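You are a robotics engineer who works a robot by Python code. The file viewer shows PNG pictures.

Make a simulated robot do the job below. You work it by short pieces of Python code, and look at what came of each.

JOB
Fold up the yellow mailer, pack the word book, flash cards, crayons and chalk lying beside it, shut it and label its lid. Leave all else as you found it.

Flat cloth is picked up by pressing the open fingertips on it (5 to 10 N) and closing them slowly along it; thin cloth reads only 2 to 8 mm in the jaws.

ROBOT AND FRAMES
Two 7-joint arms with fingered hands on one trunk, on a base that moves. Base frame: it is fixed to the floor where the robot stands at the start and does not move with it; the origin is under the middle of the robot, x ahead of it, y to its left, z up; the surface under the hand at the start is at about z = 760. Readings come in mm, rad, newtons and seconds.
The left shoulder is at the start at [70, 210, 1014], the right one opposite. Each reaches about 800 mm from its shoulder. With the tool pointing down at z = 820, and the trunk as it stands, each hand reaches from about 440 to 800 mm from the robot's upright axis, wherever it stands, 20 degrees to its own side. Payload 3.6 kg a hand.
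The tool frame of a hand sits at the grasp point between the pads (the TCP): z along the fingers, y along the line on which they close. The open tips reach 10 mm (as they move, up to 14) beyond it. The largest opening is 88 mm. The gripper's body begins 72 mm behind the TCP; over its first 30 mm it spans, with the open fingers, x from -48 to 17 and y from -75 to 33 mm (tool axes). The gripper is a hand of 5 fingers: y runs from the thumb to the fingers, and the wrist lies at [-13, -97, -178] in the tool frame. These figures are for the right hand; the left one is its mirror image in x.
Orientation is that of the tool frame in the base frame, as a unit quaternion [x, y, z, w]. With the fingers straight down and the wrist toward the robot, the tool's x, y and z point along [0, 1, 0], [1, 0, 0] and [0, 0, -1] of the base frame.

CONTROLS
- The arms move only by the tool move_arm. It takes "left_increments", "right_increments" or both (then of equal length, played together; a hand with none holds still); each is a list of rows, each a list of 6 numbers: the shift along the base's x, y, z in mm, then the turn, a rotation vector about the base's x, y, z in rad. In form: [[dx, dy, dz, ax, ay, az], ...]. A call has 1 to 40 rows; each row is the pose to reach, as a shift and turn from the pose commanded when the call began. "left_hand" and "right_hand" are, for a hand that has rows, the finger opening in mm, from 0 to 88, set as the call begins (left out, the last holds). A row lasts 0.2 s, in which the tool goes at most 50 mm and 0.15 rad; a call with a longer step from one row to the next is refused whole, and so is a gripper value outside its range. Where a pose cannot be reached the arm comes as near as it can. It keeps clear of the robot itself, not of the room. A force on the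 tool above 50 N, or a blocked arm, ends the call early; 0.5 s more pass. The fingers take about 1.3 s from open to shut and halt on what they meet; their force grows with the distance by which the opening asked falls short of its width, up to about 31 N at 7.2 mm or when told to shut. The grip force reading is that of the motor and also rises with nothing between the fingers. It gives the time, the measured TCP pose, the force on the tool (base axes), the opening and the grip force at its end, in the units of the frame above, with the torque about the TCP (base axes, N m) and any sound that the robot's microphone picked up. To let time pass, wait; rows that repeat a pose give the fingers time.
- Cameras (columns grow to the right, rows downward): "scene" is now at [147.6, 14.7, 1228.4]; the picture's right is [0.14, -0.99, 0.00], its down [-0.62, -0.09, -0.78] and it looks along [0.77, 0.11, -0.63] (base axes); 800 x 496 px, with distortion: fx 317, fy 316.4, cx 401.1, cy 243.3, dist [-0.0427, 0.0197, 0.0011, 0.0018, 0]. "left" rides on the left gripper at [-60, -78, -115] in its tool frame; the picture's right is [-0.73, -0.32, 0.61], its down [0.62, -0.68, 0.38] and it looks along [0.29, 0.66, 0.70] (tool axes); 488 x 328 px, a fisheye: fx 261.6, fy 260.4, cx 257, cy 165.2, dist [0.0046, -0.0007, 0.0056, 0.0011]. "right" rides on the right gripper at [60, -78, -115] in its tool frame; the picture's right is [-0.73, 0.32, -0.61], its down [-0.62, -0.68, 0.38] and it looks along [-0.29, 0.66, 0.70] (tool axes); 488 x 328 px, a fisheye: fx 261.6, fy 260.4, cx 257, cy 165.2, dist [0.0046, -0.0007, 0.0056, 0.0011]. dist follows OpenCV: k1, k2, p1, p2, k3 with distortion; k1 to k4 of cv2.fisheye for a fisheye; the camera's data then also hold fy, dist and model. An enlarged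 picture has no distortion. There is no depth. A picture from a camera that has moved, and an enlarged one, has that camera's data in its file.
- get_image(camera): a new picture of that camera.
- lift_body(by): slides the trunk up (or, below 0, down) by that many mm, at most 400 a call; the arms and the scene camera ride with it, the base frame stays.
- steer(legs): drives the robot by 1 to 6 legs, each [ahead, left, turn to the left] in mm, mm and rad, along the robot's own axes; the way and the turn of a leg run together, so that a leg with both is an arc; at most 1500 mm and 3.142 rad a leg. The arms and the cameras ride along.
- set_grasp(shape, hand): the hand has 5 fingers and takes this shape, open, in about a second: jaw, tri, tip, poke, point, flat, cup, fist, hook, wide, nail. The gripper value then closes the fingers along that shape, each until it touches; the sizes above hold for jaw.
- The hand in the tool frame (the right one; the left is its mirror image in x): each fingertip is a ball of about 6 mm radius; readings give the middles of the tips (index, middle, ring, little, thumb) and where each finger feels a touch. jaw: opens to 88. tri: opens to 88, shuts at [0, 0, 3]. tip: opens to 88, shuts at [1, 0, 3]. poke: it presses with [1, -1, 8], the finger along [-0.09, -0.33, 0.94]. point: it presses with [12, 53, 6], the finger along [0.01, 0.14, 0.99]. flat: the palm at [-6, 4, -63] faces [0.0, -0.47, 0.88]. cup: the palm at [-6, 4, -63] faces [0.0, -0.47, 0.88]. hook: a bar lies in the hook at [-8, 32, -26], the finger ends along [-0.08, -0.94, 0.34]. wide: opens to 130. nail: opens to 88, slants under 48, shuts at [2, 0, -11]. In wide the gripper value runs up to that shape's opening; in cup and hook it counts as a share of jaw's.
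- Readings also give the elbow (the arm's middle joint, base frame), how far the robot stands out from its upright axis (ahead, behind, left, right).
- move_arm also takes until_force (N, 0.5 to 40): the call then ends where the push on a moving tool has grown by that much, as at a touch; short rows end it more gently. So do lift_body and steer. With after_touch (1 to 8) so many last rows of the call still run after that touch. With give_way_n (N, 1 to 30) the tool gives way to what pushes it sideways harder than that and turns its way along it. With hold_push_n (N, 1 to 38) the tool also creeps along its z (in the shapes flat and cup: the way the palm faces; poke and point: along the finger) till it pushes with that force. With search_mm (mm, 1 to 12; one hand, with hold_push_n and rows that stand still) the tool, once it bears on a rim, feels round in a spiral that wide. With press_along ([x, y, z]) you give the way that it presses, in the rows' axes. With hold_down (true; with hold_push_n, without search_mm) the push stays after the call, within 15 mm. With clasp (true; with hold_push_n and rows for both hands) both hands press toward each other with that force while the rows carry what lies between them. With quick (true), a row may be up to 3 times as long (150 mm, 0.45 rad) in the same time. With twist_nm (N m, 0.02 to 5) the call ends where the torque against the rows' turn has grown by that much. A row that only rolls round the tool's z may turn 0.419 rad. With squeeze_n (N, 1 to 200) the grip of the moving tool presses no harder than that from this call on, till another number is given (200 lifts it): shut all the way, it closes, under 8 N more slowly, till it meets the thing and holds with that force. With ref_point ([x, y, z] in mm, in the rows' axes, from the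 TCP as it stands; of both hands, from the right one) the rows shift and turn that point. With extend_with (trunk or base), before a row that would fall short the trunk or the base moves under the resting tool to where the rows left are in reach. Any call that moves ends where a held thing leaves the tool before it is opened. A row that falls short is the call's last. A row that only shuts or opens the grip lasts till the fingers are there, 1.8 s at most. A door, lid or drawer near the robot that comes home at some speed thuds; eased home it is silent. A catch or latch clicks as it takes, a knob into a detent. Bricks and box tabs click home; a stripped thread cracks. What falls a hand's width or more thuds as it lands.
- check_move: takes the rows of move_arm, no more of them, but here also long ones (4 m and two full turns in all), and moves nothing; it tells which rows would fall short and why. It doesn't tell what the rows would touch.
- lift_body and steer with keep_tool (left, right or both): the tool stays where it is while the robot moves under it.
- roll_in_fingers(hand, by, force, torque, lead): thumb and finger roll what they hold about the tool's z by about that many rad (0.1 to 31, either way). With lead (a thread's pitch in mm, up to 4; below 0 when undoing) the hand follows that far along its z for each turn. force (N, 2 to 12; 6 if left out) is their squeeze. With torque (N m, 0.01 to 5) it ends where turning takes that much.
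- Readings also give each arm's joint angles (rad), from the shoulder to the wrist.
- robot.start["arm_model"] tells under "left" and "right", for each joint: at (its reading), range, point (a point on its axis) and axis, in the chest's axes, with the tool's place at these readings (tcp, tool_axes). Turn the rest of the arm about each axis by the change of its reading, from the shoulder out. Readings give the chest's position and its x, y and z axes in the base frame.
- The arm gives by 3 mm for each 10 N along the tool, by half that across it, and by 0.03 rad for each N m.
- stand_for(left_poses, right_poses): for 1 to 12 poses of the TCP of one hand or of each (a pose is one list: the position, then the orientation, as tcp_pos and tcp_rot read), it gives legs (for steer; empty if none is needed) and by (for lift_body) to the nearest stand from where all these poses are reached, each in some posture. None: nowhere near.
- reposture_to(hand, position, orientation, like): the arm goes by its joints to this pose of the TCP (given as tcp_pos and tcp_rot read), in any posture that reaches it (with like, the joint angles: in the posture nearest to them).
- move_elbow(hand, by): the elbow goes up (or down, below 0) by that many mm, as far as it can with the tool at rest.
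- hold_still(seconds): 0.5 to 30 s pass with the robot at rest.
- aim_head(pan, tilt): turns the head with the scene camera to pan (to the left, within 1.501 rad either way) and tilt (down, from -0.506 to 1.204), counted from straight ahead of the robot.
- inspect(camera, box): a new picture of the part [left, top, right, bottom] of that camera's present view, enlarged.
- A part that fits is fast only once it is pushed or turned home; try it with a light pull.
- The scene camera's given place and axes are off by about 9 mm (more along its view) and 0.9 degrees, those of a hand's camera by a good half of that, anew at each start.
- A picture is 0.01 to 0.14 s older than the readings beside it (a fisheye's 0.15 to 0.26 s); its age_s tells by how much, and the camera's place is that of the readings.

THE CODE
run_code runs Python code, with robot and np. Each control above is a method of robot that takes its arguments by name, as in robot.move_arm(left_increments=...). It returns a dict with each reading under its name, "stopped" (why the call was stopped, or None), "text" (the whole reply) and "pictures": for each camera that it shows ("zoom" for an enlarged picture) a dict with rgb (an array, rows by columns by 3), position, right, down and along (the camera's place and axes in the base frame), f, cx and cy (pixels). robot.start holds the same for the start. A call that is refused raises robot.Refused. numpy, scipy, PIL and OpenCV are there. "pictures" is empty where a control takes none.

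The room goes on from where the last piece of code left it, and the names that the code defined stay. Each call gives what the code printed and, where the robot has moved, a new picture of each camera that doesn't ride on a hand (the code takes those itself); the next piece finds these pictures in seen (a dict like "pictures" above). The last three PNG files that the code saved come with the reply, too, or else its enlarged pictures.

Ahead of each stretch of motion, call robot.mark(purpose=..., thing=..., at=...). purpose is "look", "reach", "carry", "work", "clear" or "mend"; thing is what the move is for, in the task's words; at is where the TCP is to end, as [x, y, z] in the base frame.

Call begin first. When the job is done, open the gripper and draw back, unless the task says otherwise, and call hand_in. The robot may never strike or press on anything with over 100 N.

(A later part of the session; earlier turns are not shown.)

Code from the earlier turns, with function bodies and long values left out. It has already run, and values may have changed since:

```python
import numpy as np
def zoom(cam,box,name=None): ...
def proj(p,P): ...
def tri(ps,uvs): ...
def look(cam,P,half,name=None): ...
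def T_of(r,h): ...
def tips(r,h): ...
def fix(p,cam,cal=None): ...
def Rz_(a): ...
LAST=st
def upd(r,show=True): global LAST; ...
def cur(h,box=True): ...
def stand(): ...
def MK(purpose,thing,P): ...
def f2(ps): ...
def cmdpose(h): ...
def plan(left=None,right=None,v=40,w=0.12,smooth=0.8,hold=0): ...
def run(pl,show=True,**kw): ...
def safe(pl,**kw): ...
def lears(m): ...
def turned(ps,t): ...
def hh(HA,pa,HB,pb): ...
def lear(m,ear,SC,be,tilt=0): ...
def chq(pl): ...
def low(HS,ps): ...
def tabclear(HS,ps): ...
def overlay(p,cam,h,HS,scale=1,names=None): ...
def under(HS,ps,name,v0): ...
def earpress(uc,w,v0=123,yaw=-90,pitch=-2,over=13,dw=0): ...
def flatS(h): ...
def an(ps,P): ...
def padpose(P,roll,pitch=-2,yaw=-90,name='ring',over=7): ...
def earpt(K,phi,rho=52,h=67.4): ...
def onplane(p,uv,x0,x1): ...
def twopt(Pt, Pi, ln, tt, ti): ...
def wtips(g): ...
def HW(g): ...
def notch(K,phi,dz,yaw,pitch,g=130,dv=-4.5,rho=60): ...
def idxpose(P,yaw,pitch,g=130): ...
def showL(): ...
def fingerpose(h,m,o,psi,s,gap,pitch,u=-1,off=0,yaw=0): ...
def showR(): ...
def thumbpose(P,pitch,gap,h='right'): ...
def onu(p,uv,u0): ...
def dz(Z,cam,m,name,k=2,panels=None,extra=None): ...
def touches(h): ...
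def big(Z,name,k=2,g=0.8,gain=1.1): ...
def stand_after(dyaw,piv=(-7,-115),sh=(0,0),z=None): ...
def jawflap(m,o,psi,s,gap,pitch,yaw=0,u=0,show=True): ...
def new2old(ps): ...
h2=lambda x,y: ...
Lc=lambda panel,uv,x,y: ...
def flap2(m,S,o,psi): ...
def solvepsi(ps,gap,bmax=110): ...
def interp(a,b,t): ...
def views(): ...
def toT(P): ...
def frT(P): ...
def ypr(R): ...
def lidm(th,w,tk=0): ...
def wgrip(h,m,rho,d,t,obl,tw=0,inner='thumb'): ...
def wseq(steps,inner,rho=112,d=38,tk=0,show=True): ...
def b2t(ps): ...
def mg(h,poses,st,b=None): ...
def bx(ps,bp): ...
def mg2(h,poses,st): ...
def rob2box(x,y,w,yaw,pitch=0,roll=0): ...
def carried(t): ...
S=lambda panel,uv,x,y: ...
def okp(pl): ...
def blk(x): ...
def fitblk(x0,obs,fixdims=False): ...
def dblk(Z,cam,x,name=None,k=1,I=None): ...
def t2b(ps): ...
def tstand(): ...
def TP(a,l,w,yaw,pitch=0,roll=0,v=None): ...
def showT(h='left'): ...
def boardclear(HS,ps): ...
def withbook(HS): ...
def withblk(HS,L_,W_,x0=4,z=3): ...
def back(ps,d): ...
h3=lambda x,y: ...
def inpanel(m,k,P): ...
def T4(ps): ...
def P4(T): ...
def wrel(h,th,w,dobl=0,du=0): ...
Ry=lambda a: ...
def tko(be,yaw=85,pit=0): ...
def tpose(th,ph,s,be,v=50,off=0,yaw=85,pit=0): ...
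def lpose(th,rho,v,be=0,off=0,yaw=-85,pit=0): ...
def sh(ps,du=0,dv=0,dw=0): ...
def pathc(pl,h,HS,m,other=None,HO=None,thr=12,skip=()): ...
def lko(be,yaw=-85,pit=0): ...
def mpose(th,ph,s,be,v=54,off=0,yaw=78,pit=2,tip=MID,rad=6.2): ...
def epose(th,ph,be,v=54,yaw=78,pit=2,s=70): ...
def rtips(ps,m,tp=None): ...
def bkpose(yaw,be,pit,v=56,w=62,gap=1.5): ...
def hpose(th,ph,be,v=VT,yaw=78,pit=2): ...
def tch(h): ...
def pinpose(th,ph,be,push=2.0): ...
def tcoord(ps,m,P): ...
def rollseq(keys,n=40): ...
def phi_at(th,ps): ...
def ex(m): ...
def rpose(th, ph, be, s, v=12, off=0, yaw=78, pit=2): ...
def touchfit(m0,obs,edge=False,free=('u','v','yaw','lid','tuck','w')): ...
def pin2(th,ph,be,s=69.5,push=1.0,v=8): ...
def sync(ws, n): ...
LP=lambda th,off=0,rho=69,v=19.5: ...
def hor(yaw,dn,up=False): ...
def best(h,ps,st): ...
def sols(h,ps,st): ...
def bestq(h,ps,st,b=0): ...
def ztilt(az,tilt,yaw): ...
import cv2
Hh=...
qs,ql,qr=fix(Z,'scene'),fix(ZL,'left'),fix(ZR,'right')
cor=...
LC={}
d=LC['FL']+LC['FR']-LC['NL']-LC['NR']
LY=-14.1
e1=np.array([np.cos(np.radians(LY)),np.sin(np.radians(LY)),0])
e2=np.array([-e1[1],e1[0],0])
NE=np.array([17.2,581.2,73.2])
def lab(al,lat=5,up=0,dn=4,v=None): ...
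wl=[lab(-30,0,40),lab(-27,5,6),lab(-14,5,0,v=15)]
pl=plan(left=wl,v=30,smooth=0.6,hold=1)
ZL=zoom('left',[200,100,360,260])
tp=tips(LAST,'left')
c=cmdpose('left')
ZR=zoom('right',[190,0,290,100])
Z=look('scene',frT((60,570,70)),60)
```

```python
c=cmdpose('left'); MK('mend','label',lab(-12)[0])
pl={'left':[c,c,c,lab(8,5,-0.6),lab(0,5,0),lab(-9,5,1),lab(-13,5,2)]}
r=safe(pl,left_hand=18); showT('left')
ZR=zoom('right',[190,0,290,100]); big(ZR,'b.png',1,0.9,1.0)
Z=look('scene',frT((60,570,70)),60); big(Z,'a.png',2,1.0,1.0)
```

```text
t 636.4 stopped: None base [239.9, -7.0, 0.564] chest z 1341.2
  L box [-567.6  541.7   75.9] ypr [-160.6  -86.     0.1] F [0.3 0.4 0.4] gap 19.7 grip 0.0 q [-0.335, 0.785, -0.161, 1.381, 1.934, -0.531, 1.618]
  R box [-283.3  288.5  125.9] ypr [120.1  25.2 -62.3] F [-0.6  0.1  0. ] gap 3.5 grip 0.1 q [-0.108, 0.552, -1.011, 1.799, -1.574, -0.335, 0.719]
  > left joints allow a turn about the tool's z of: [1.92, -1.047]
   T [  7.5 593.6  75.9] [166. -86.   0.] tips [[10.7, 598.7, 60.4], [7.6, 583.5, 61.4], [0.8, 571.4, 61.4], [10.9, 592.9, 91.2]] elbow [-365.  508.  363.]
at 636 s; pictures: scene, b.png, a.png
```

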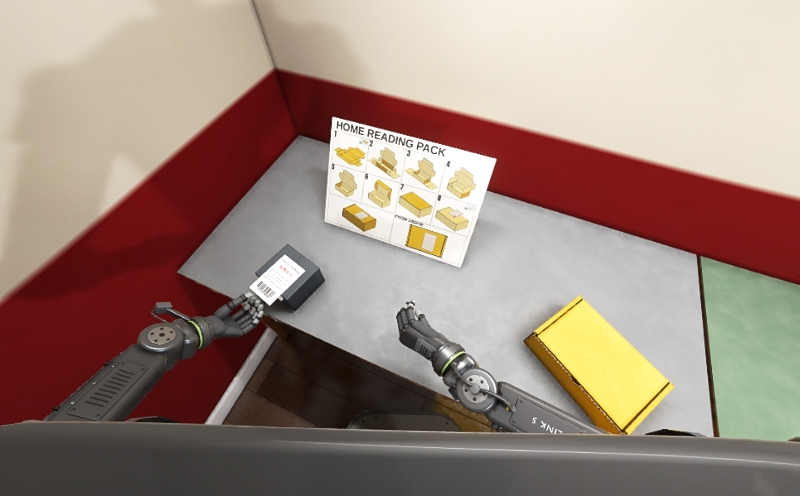

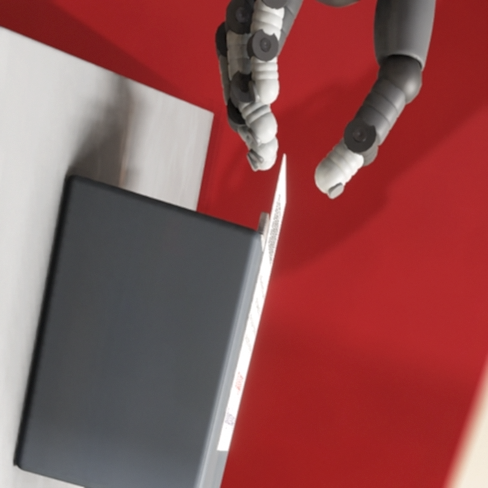

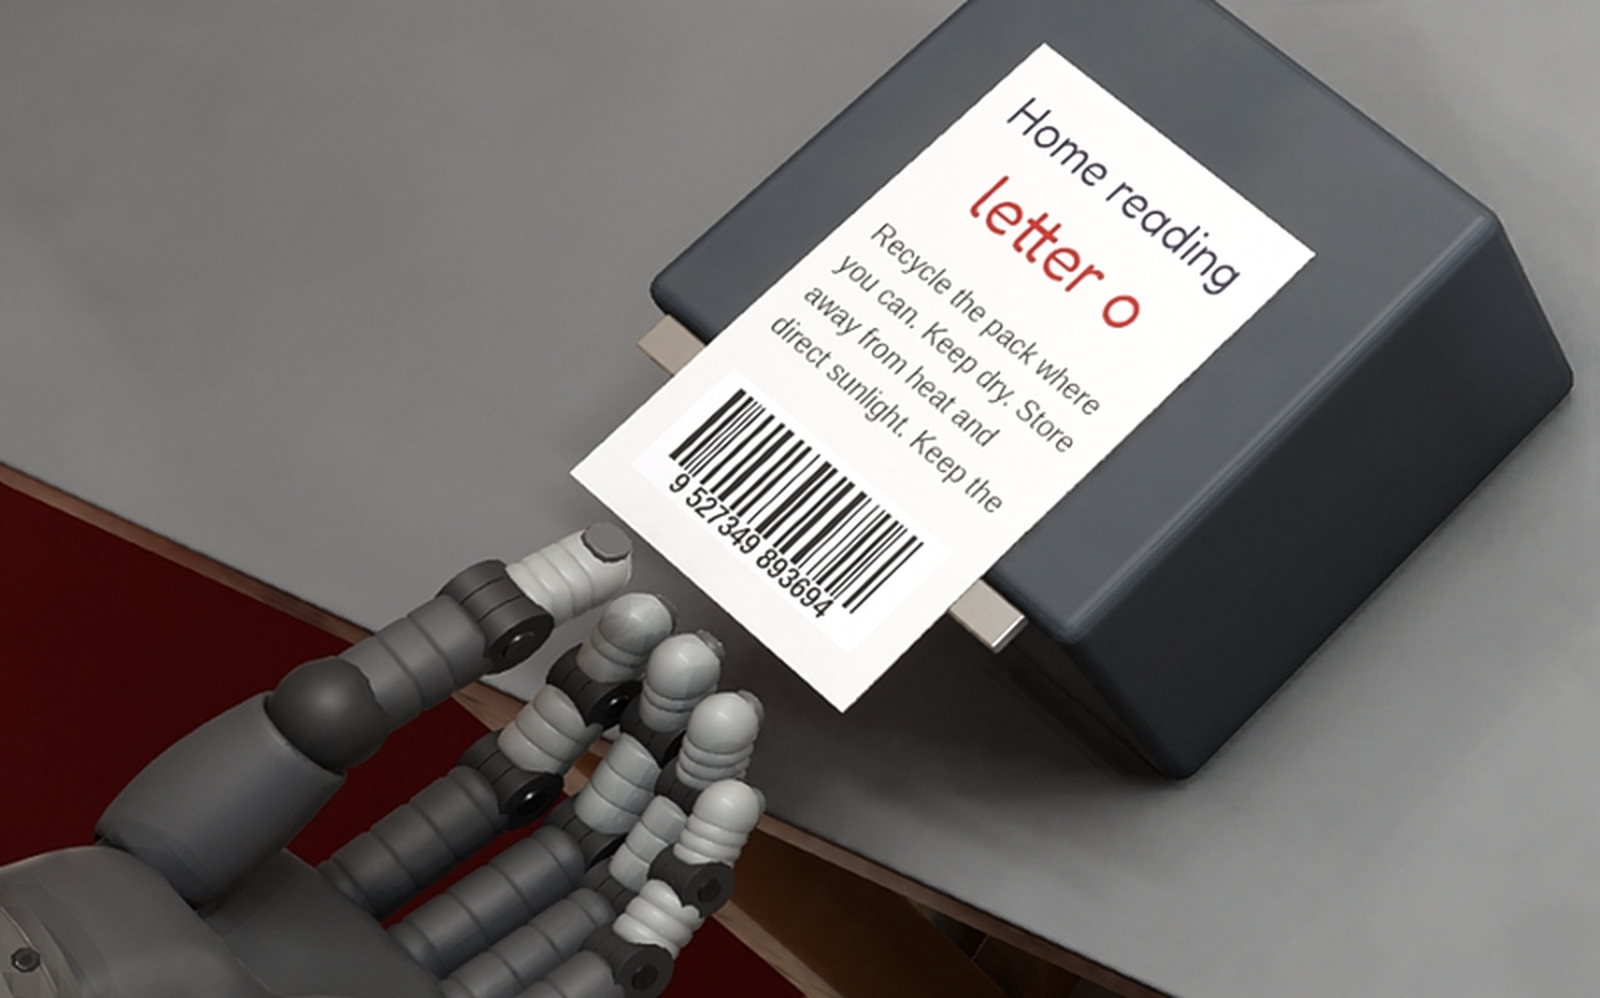

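```python
MK('mend','label',lab(11)[0])
r=upd(robot.set_grasp(shape='tri',hand='left')); showT('left'); print(LAST['left_fingertips'])
ZR=zoom('right',[180,0,300,120]); big(ZR,'b.png',2,0.9,1.0)
Z=look('scene',frT((10,580,70)),70); big(Z,'a.png',1,0.8,1.0)
```

```text
t 637.3 stopped: None base [239.8, -7.0, 0.564] chest z 1341.2
  L box [-567.7  541.3   75.6] ypr [-160.6  -86.     0.1] F [ 0.7 -0.3 -0.3] gap 82.0 grip 0.0 q [-0.335, 0.785, -0.159, 1.381, 1.934, -0.531, 1.618]
  R box [-283.3  288.4  125.8] ypr [120.1  25.2 -62.3] F [-0.8  0.1  1.1] gap 3.5 grip 0.0 q [-0.108, 0.552, -1.011, 1.799, -1.573, -0.335, 0.719]
   T [  7.2 593.3  75.6] [166. -86.   0.] tips [[8.9, 599.6, 27.5], [5.7, 585.5, 26.6], [-38.8, 583.7, 84.6], [11.4, 592.4, 125.9]] elbow [-368.  509.  362.]
[[-6.6, 48.0, 3.5], [7.9, 48.9, 3.8], [20.3, -6.0, -43.0], [31.3, -6.4, -47.8], [0.0, -50.5, 0.7]]
at 637 s; pictures: scene, b.png, a.png
```

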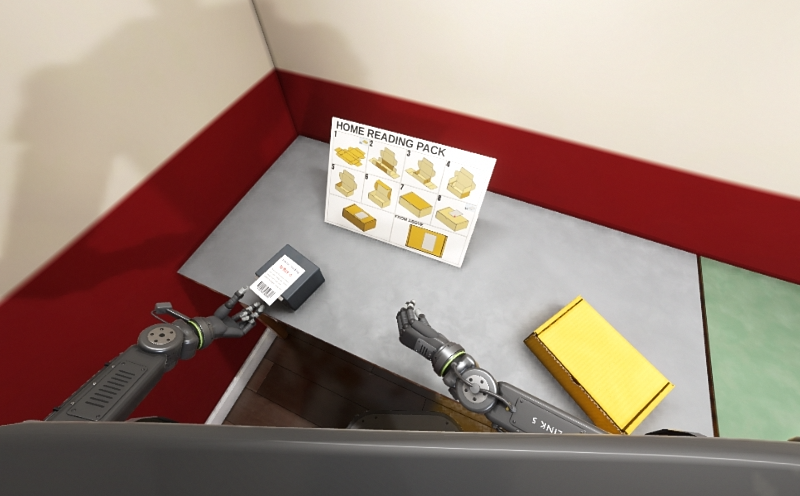

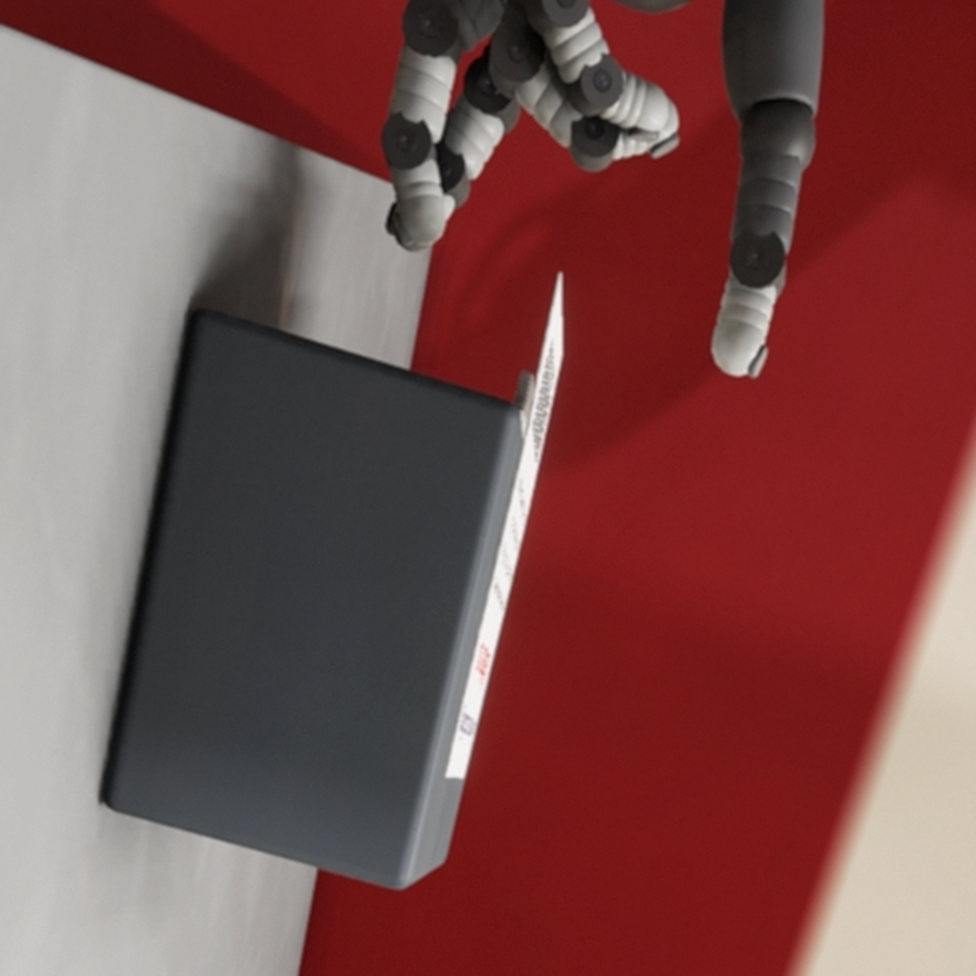

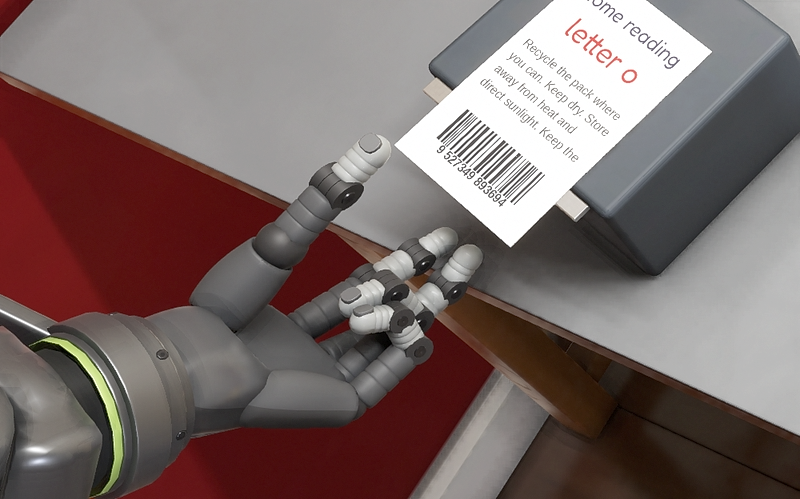

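```python
MK('reach','label',lab(10,0)[0])
r=safe(plan(left=[lab(10.5,0.5,-0.6)],v=7,smooth=0.5),left_hand=14); showT('left')
c=cmdpose('left')
r=run({'left':[c,c,c]},left_hand=0,squeeze_n=10); showT('left')
print(LAST['left_fingertips'])
ZR=zoom('right',[190,0,290,100]); big(ZR,'b.png',2,0.9,1.0)
Z=look('scene',frT((60,570,70)),60); big(Z,'a.png',2,1.0,1.0)
```

```text
t 639.1 stopped: None base [239.8, -7.0, 0.564] chest z 1341.2
  L box [-542.4  540.4   73.6] ypr [-161.2  -85.8    0.1] F [ 0.3 -0.7  0.4] gap 15.6 grip 0.1 q [-0.281, 0.777, -0.229, 1.389, 1.876, -0.494, 1.682]
  R box [-283.3  288.5  125.8] ypr [120.1  25.2 -62.3] F [1.  0.5 0.6] gap 3.5 grip 0.1 q [-0.108, 0.552, -1.011, 1.799, -1.573, -0.335, 0.719]
  > left joints allow a turn about the tool's z of: [0.698, -1.047]
   T [ 27.9 578.7  73.6] [166. -86.   0.] tips [[32.1, 586.0, 61.2], [28.2, 571.6, 61.0], [-22.3, 570.5, 83.1], [30.6, 577.8, 85.2]] elbow [-358.  511.  358.]
t 640.8 stopped: None base [239.9, -7.0, 0.564] chest z 1341.2
  L box [-542.5  540.4   73.6] ypr [-161.2  -85.9    0.1] F [0.4 0.2 0.2] gap 0.2 grip 10.0 q [-0.281, 0.777, -0.229, 1.389, 1.876, -0.494, 1.684]
  R box [-283.3  288.4  125.8] ypr [120.1  25.2 -62.3] F [ 0.5 -0.2  0.3] gap 3.5 grip 0.1 q [-0.108, 0.552, -1.011, 1.799, -1.573, -0.335, 0.719]
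  > left_mean force: [0.11, -0.08, -0.07]
  > left_touch: [[-8.1, -3.4, 2.7], [8.0, -1.1, 2.6], -, -, [0.0, -2.9, 3.1]]
  > right_mean force: [-0.16, 0.18, 0.24]
  > left joints allow a turn about the tool's z of: [0.698, -1.047]
   T [ 27.8 578.7  73.6] [166. -86.   0.] tips [[31.9, 586.2, 72.5], [28.6, 570.7, 70.2], [-24.4, 571.4, 82.8], [31.4, 577.1, 80.5]] elbow [-358.  511.  358.]
[[-8.3, 0.9, 2.2], [7.6, 3.2, 3.0], [20.0, -5.7, -49.3], [30.5, -7.2, -55.4], [0.7, -7.2, 3.4]]
at 641 s; pictures: scene, b.png, a.png
```

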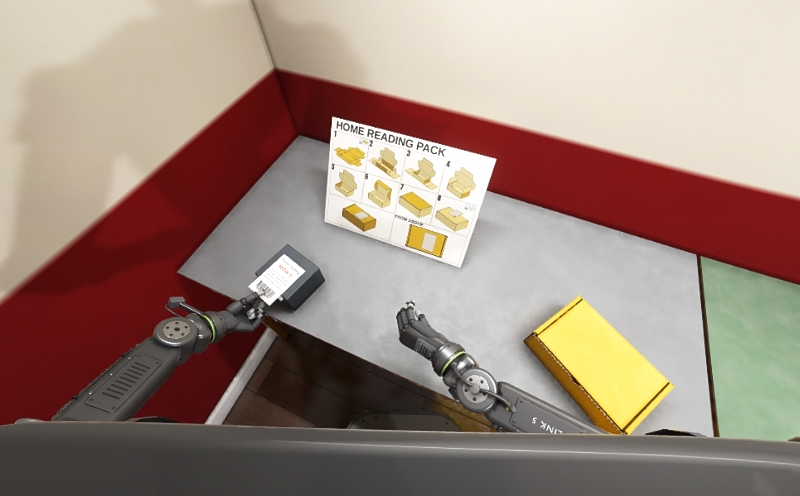

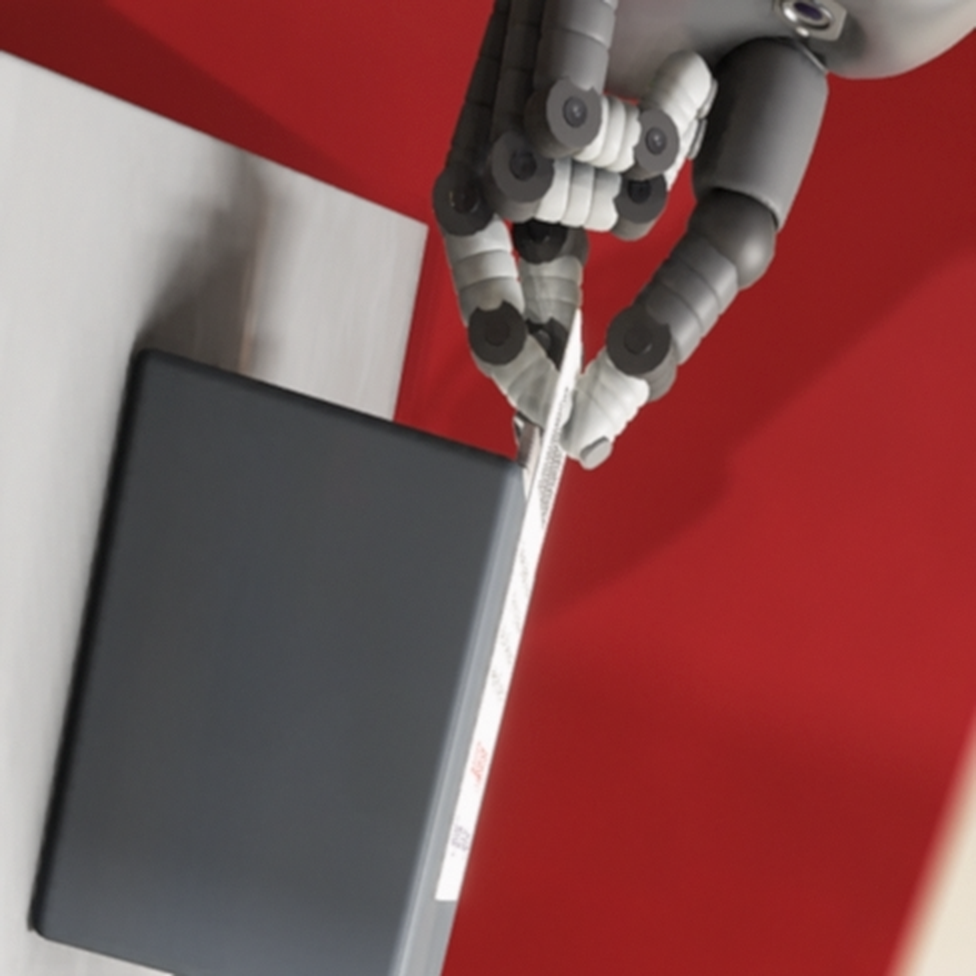

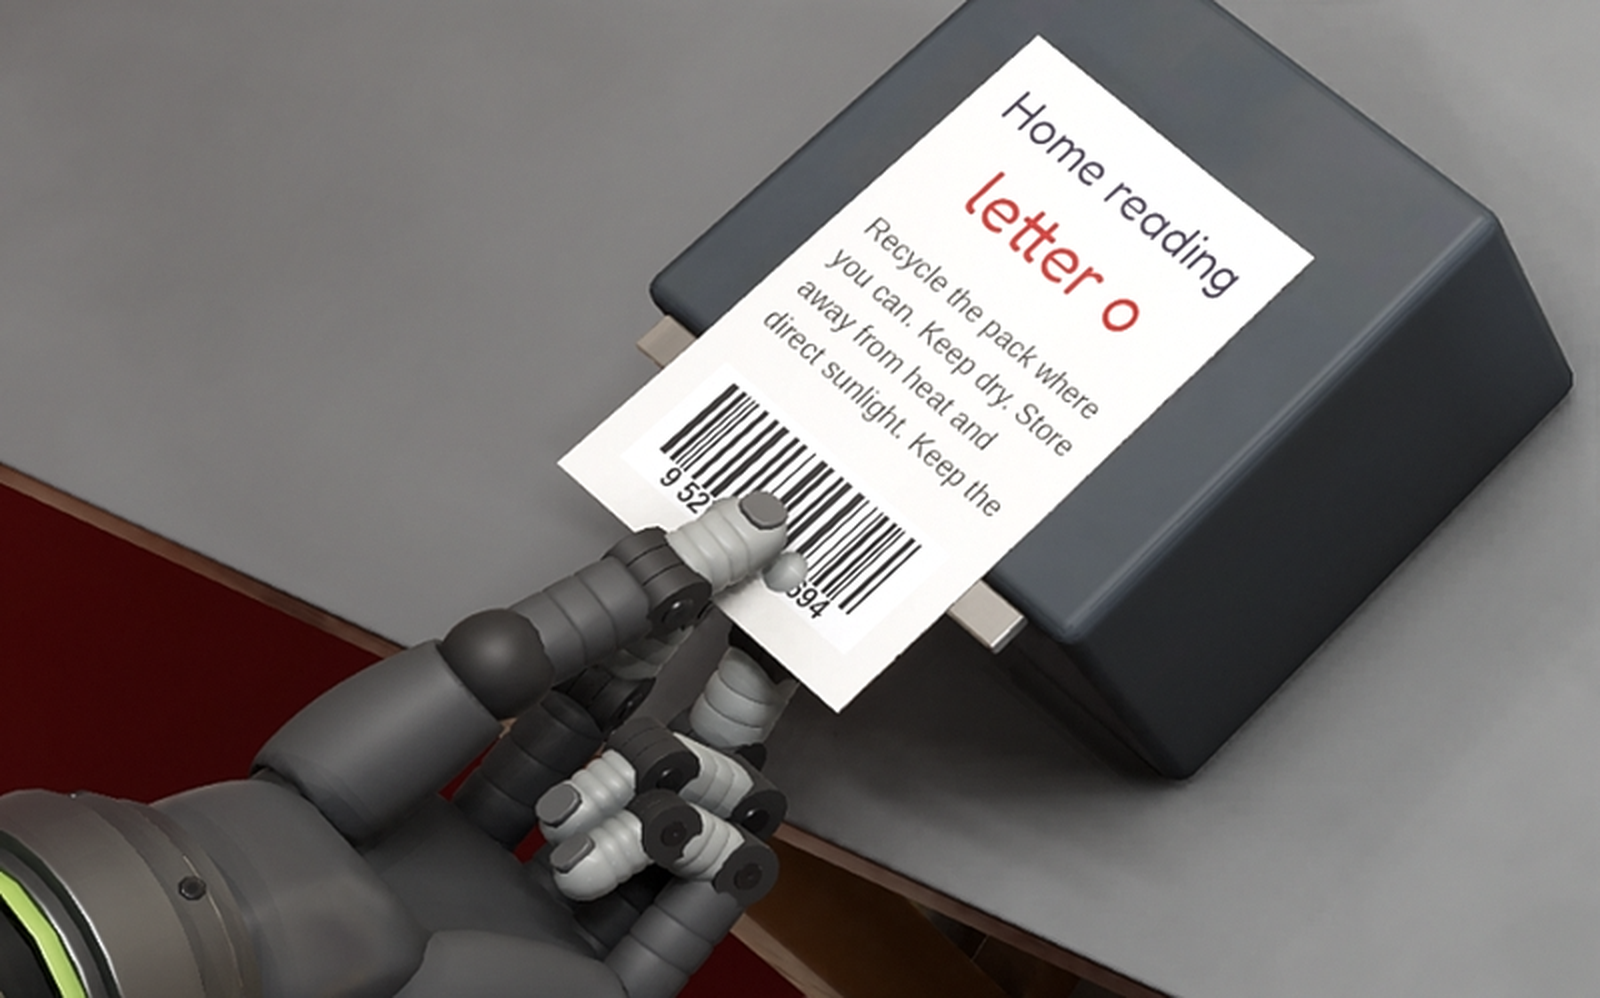

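```python
MK('carry','label',lab(14,0,50)[0])
r=safe(plan(left=[lab(12,0,8,0),lab(14,0,22,8)],v=8,smooth=0.5,hold=2),until_force=4); showT('left')
ZR=zoom('right',[190,0,300,110]); big(ZR,'b.png',2,0.9,1.0)
Z=look('scene',frT((60,570,80)),60); big(Z,'a.png',1,1.0,1.0)
```

```text
t 642.5 stopped: None base [239.9, -7.0, 0.564] chest z 1341.3
  L box [-538.7  541.1   93.7] ypr [-161.1  -82.2   -0.3] F [0.3 0.2 0.5] gap 0.2 grip 10.0 q [-0.265, 0.949, -0.377, 1.531, 1.751, -0.365, 1.988]
  R box [-283.2  288.6  125.8] ypr [120.1  25.2 -62.3] F [ 0.6 -0.5  0.4] gap 3.5 grip 0.1 q [-0.108, 0.552, -1.011, 1.799, -1.574, -0.335, 0.719]
  > left_mean force: [-0.08, -0.16, -0.05]
  > left_touch: [[-6.7, -3.6, 3.0], [9.0, -1.3, 2.2], -, -, [-0.1, -2.7, 3.3]]
  > right_mean force: [-0.32, 0.09, -0.1]
  > left joints allow a turn about the tool's z of: [0.175, -1.222]
   T [ 31.4 577.2  93.7] [166. -82.  -0.] tips [[36.7, 584.4, 92.9], [32.0, 569.3, 90.1], [-26.4, 569.3, 106.1], [35.5, 575.5, 100.4]] elbow [-355.  544.  392.]
at 643 s; pictures: scene, b.png, a.png
```

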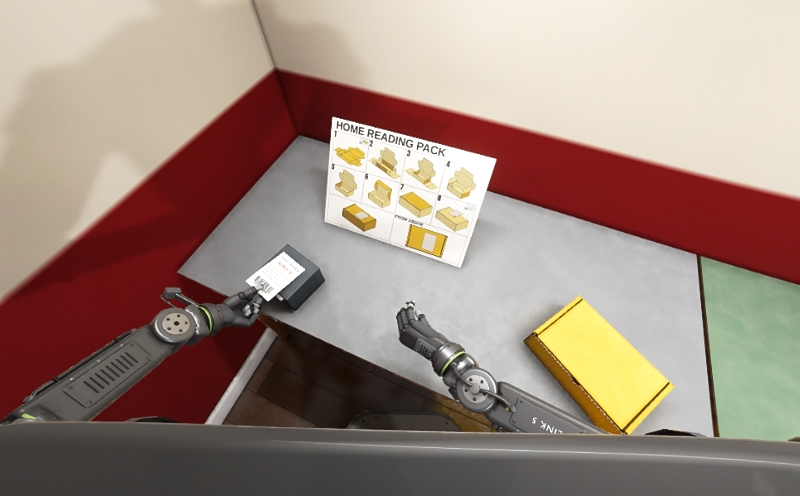

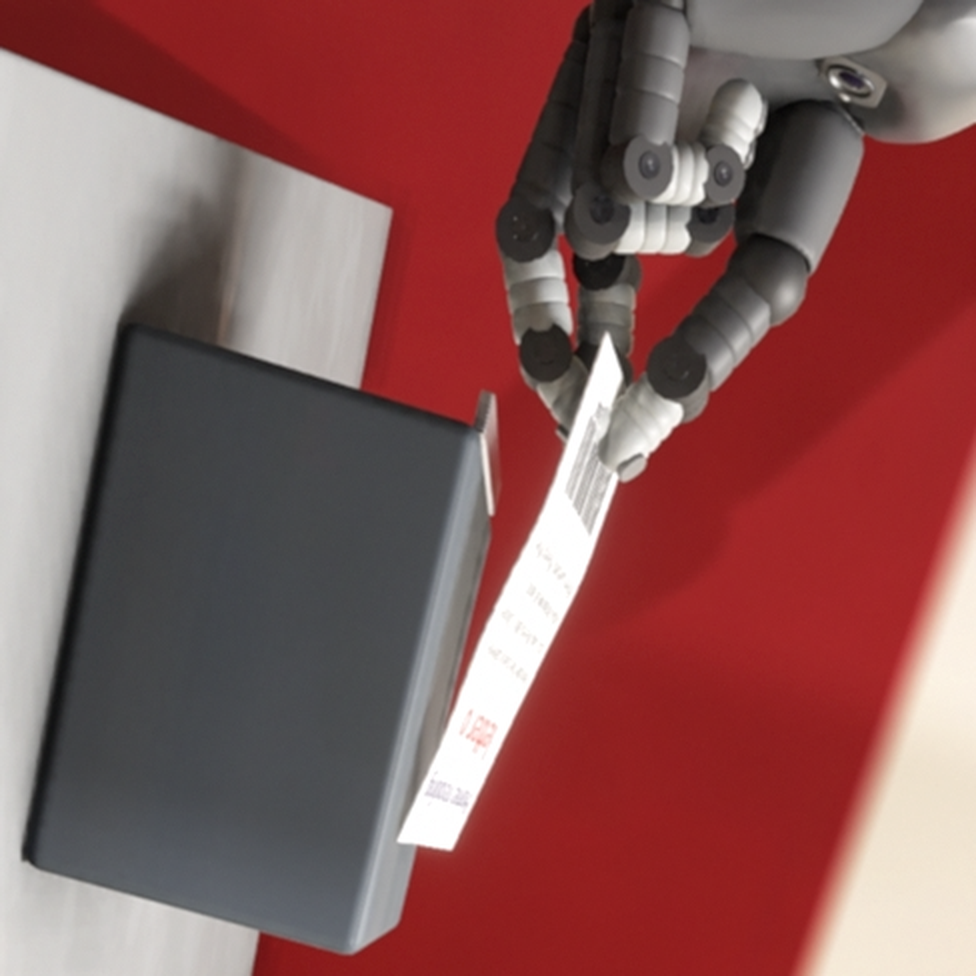

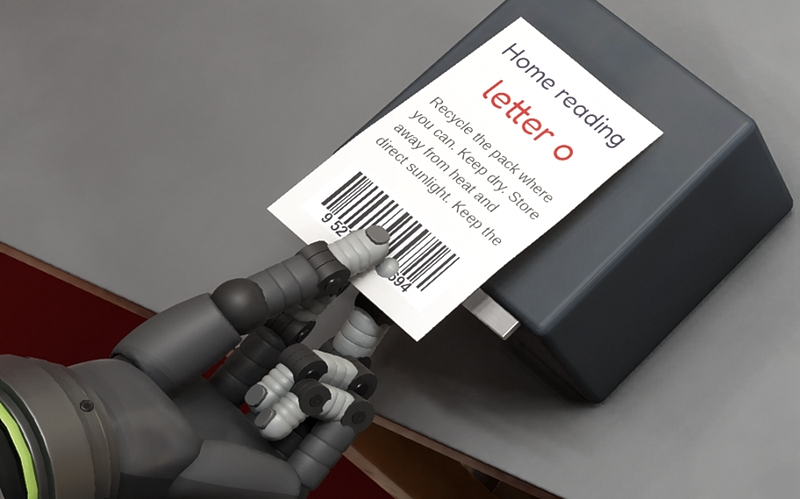

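```python
wl=[lab(12,0,50,8,v=14),lab(-20,-15,95,10)]
MK('carry','label',wl[-1][0])
r=safe(plan(left=wl,v=28,smooth=0.6,hold=2)); showT('left')
ZR=look('right',frT(b2t(cur('left'))[0]+e1*45),60); big(ZR,'b.png',2,0.9,1.0)
Z=look('scene',frT(b2t(cur('left'))[0]+e1*45),70); big(Z,'a.png',2,1.0,1.0)
pl_=robot.get_image(camera='left')['pictures']['left']; big(pl_,'c.png',3,1.0,1.0)
```

```text
t 644.4 stopped: None base [239.9, -7.0, 0.564] chest z 1341.3
  L box [-566.9  516.1  169.4] ypr [-161.   -79.8    0. ] F [-0.6  0.6  0.1] gap 0.2 grip 10.3 q [-0.576, 1.354, -0.291, 1.88, 1.735, -0.133, 2.316]
  R box [-283.5  288.6  125.9] ypr [120.1  25.2 -62.3] F [ 0.3  0.2 -0.3] gap 3.5 grip 0.0 q [-0.108, 0.552, -1.011, 1.799, -1.574, -0.335, 0.719]
  > left_mean force: [0.14, -0.06, 0.26]
  > left_touch: [[-7.1, -3.6, 3.3], [8.4, -1.0, 2.9], -, -, [-0.1, -3.1, 3.2]]
  > right_mean force: [-0.06, -0.52, 0.11]
  > left joints allow a turn about the tool's z of: [0.0, -1.571]
   T [ -5.9 571.8 169.4] [166. -80.   0.] tips [[-0.6, 578.9, 168.4], [-5.4, 563.8, 165.7], [-63.1, 563.7, 184.2], [-1.6, 569.9, 175.9]] elbow [-370.  597.  502.]
at 644 s; pictures: scene, b.png, a.png, c.png
```

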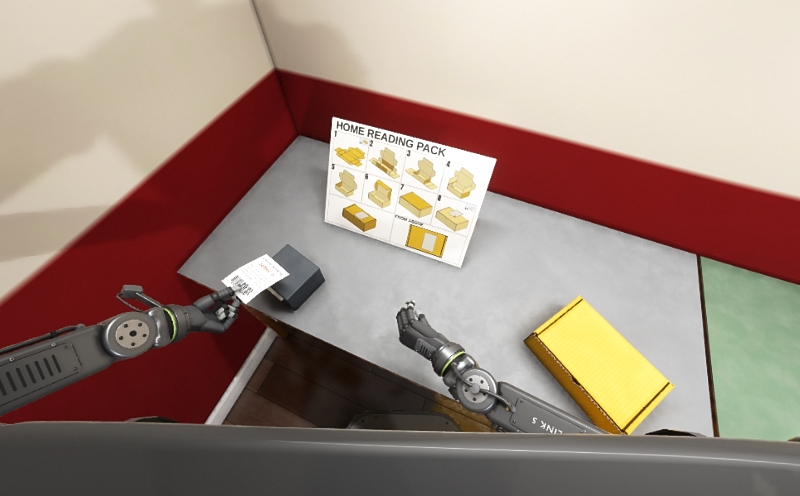

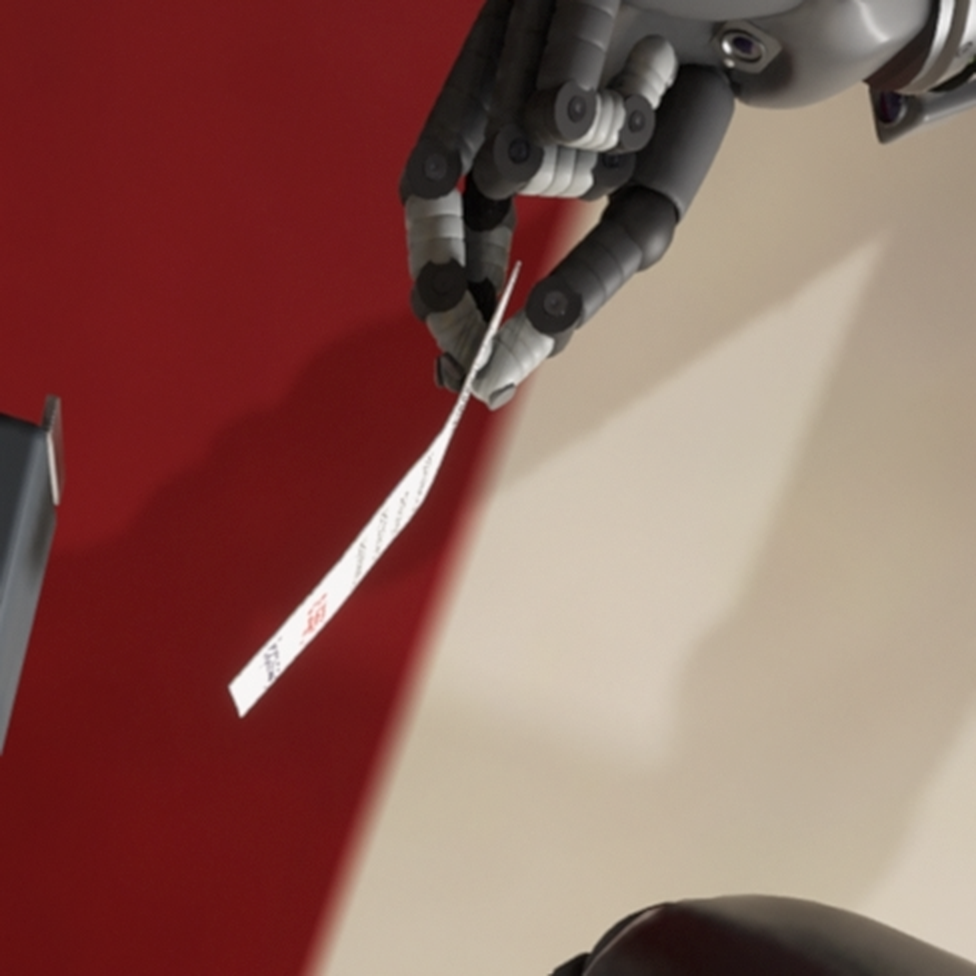

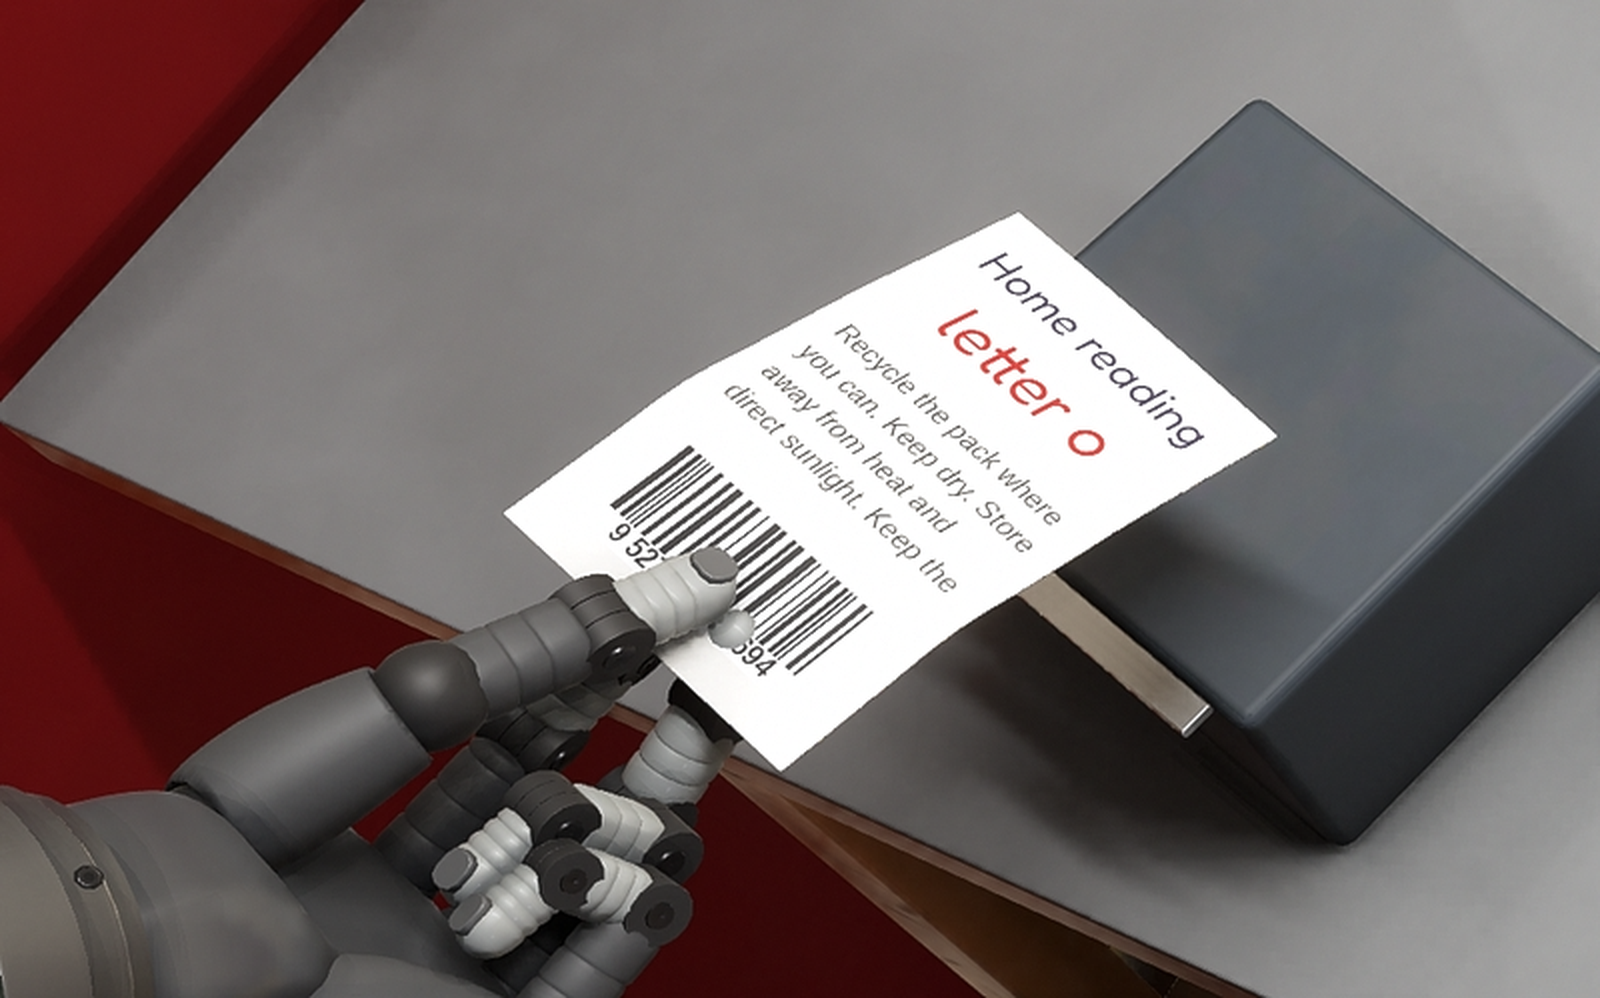

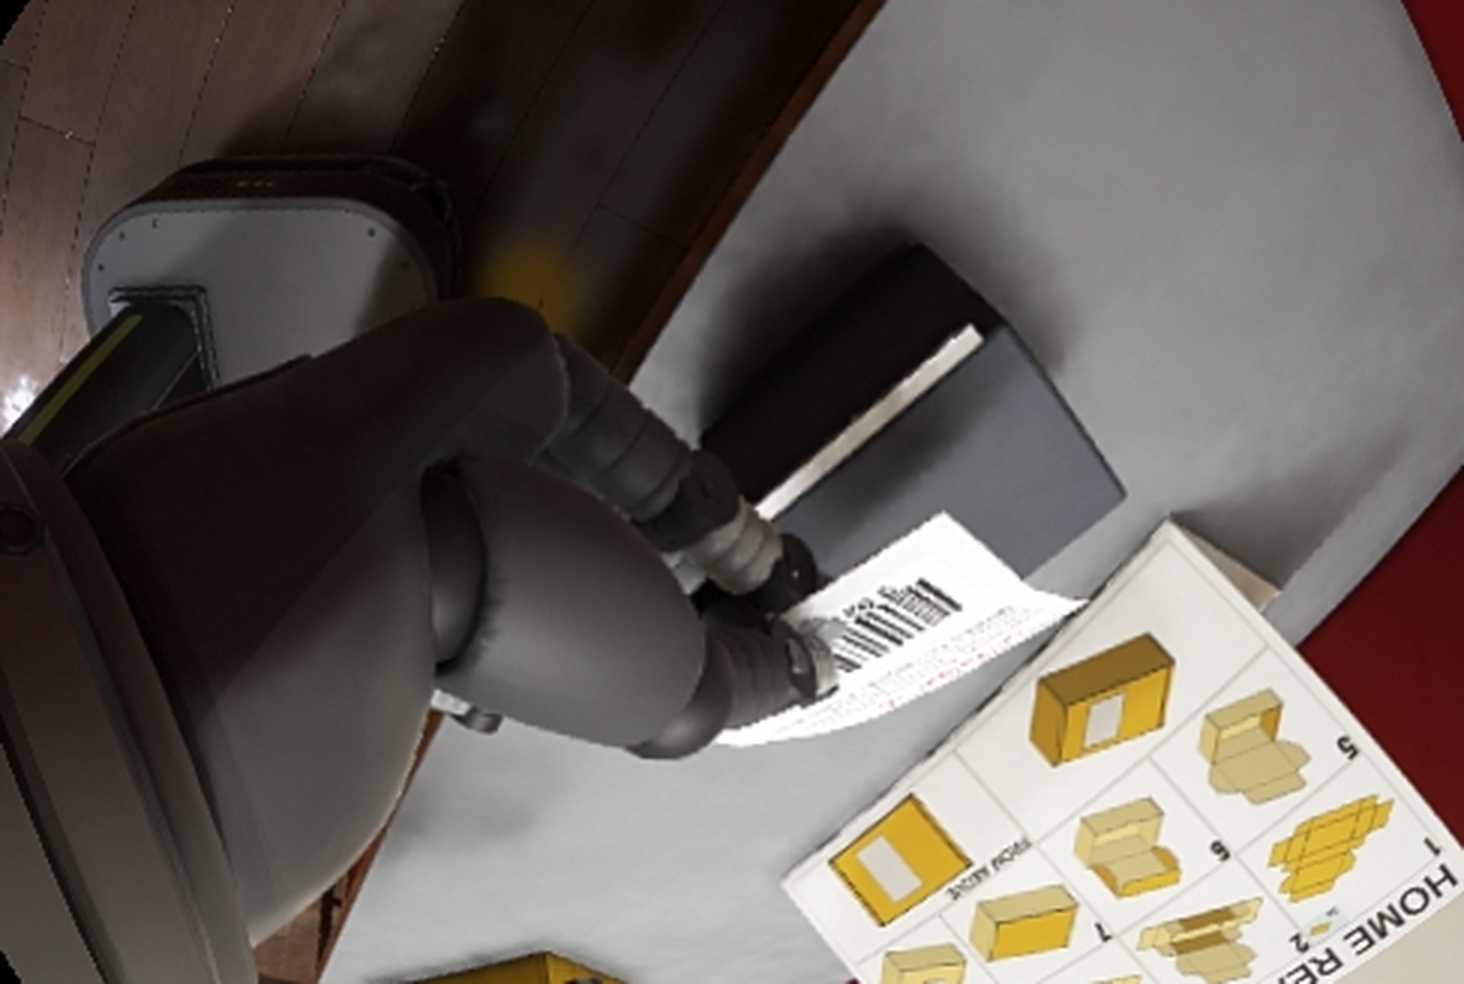

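```python
qs,qr,ql=fix(Z,'scene'),fix(ZR,'right'),fix(pl_,'left')
pT,RT=T_of(LAST,'left')
for k,ps,uv in (('NR',[qs,qr],[h2(780,770),h2(520,262)]),('FR',[qs,qr],[h2(1277,436),h2(228,686)]),('FL',[qs,qr],[h2(1018,212),h2(241,716)]),('NL',[qs,ql],[h2(503,513),h3(945,512)]),('FL2',[qs,ql],[h2(1018,212),h3(1090,602)])):
    X,e=tri(ps,uv); print(k,np.round(toT(X),1),'tool',np.round(RT.T@(X-pT),1),np.round(e,1))
tp=tips(LAST,'left')
for nm,q in(('scene',qs),('right',qr)): print(nm,np.round((proj(q,tp)+0.5)*2-0.5).tolist())
for x,y,ps_ in ((450,60,0),(450,110,0),(480,80,0),(450,20,-10),(450,60,-10),(430,20,-20),(440,80,-20)):
    o=[]
    for dn in (5,15):
        PL=rob2box(x,y,105,ps_+180,-(90-dn)); mid=rob2box((x+390)/2,(y+345)/2,175,(ps_-36)/2+180,-80)
        pl=plan(left=[mid,sh(PL,0,0,50),PL],v=45,w=0.13); ok,t=okp(pl); o.append('ok' if ok else t.split('\n')[0][27:110])
    print((x,y,ps_),o)
```

```text
NR [-22.6 539.3 167.1] tool [35.5  3.7 -7.7] [1.2 1.2]
FR [ 80.8 516.8 127.9] tool [ 32.1  23.6 103.3] [1.1 1.1]
FL [100.5 589.6 138.6] tool [-43.3  12.9 102.8] [1.2 1.2]
NL [ -4.  613.  175.8] tool [-40.4  -4.9  -9.2] [0.2 0.2]
FL2 [ 99.5 589.9 138.6] tool [-43.4  13.  101.7] [0.3 0.3]
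scene [[682.0, 579.0], [737.0, 637.0], [475.0, 881.0], [489.0, 927.0], [699.0, 584.0]]
right [[468.0, 360.0], [473.0, 337.0], [639.0, 83.0], [661.0, 50.0], [502.0, 366.0]]
(450, 60, 0) [" row 7, 8, 9, 10, 11 (row 7: the arm would meet the robot's body; short by 7.0 mm a", " row 7, 8, 9, 10, 11 (row 7: the arm would meet the robot's body; short by 9.0 mm a"]
(450, 110, 0) [" row 7, 8, 9, 10 (row 7: the arm would meet the robot's body; short by 18.0 mm and ", " row 7, 8, 9, 10 (row 7: the arm would meet the robot's body; short by 20.0 mm and "]
(480, 80, 0) [" row 7, 8, 9, 10 (row 7: the arm would meet the robot's body; short by 27.0 mm and ", " row 7, 8, 9, 10 (row 7: the arm would meet the robot's body; short by 30.0 mm and "]
(450, 20, -10) [" row 8, 9, 10, 11 (row 8: the arm would meet the robot's body; short by 25.0 mm and", " row 8, 9, 10, 11 (row 8: the arm would meet the robot's body; short by 29.0 mm and"]
(450, 60, -10) [" row 8, 9, 10, 11 (row 8: the arm would meet the robot's body; short by 7.0 mm and ", " row 8, 9, 10, 11 (row 8: the arm would meet the robot's body; short by 12.0 mm and"]
(430, 20, -20) [" row 10, 11 (row 10: the arm would meet the robot's body; short by 26.0 mm and 0.0 ", " row 9, 10, 11 (row 9: the arm would meet the robot's body; short by 12.0 mm and 0."]
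(440, 80, -20) ['ok', 'ok']
at 644 s; pictures: scene
```

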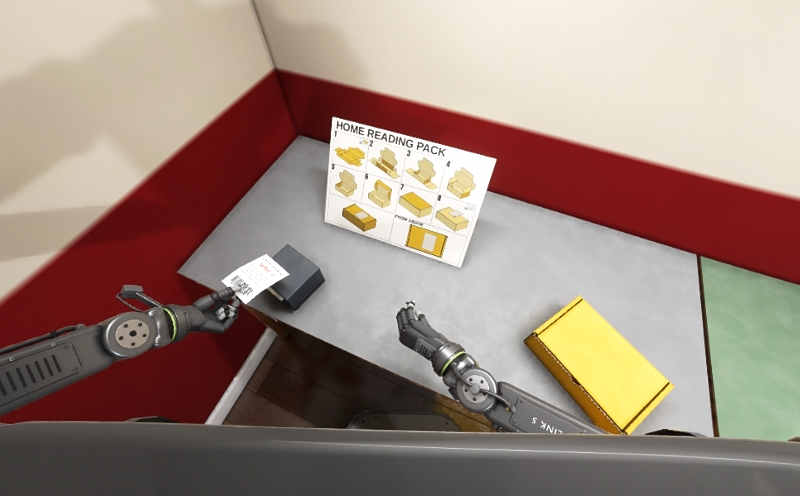

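```python
def trystand(x,y,ps_,dn=5):
    Rz=Rz_(np.radians(ps_)); o=np.array([x,y,0.])
    def P(u,v,w,R): 
        p=o+Rz@np.array([u+45,v+20,0]); s=stand(); Rb=Rz_(np.radians(s[2])); return (np.array([s[0],s[1],0])+Rb@(p+[0,0,w]),Rb@Rz@R)
    PL=P(-45,-20,105,hor(0,dn,True)); mid=rob2box((x+390)/2,(y+345)/2,175,(ps_-36)/2+180,-80)
    wr=[P(-80,-130,170,tko(35,78,2)),P(20,-110,160,tko(8,80,2)),P(45,-25,110,tko(0,80,2))]
    pl=plan(left=[mid,sh(PL,0,0,50),PL],right=wr,v=45,w=0.13); ok,t=okp(pl); return 'ok' if ok else t.split('\n')[0][:130]
for a in ((450,-20,0),(450,60,0),(430,120,0),(430,-20,-12),(430,40,-12),(430,100,-12),(410,-10,-24),(420,50,-24),(420,110,-24),(400,0,-34),(400,80,-34)):
    print(a,trystand(*a))
```

```text
(450, -20, 0) left hand would fall short: row 8, 9, 10, 11, 12, 13 (row 8: the arm would meet the robot's body; short by 20.0 mm and 0.035 rad; 
(450, 60, 0) left hand would fall short: row 9, 10, 11, 12, 13 (row 9: the arm would meet the robot's body; short by 31.0 mm and 0.07 rad; anot
(430, 120, 0) ok
(430, -20, -12) left hand would fall short: row 9, 10, 11, 12, 13 (row 9: the arm would meet the robot's body; short by 16.0 mm and 0.017 rad; the
(430, 40, -12) left hand would fall short: row 10, 11, 12, 13 (row 10: the arm would meet the robot's body; short by 23.0 mm and 0.035 rad; anoth
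(430, 100, -12) ok
(410, -10, -24) left hand would fall short: row 12, 13, 14 (row 12: the arm would meet the robot's body; short by 7.0 mm and 0.0 rad; another post
(420, 50, -24) ok
(420, 110, -24) ok
(400, 0, -34) ok
(400, 80, -34) ok
at 644 s; pictures: scene
```

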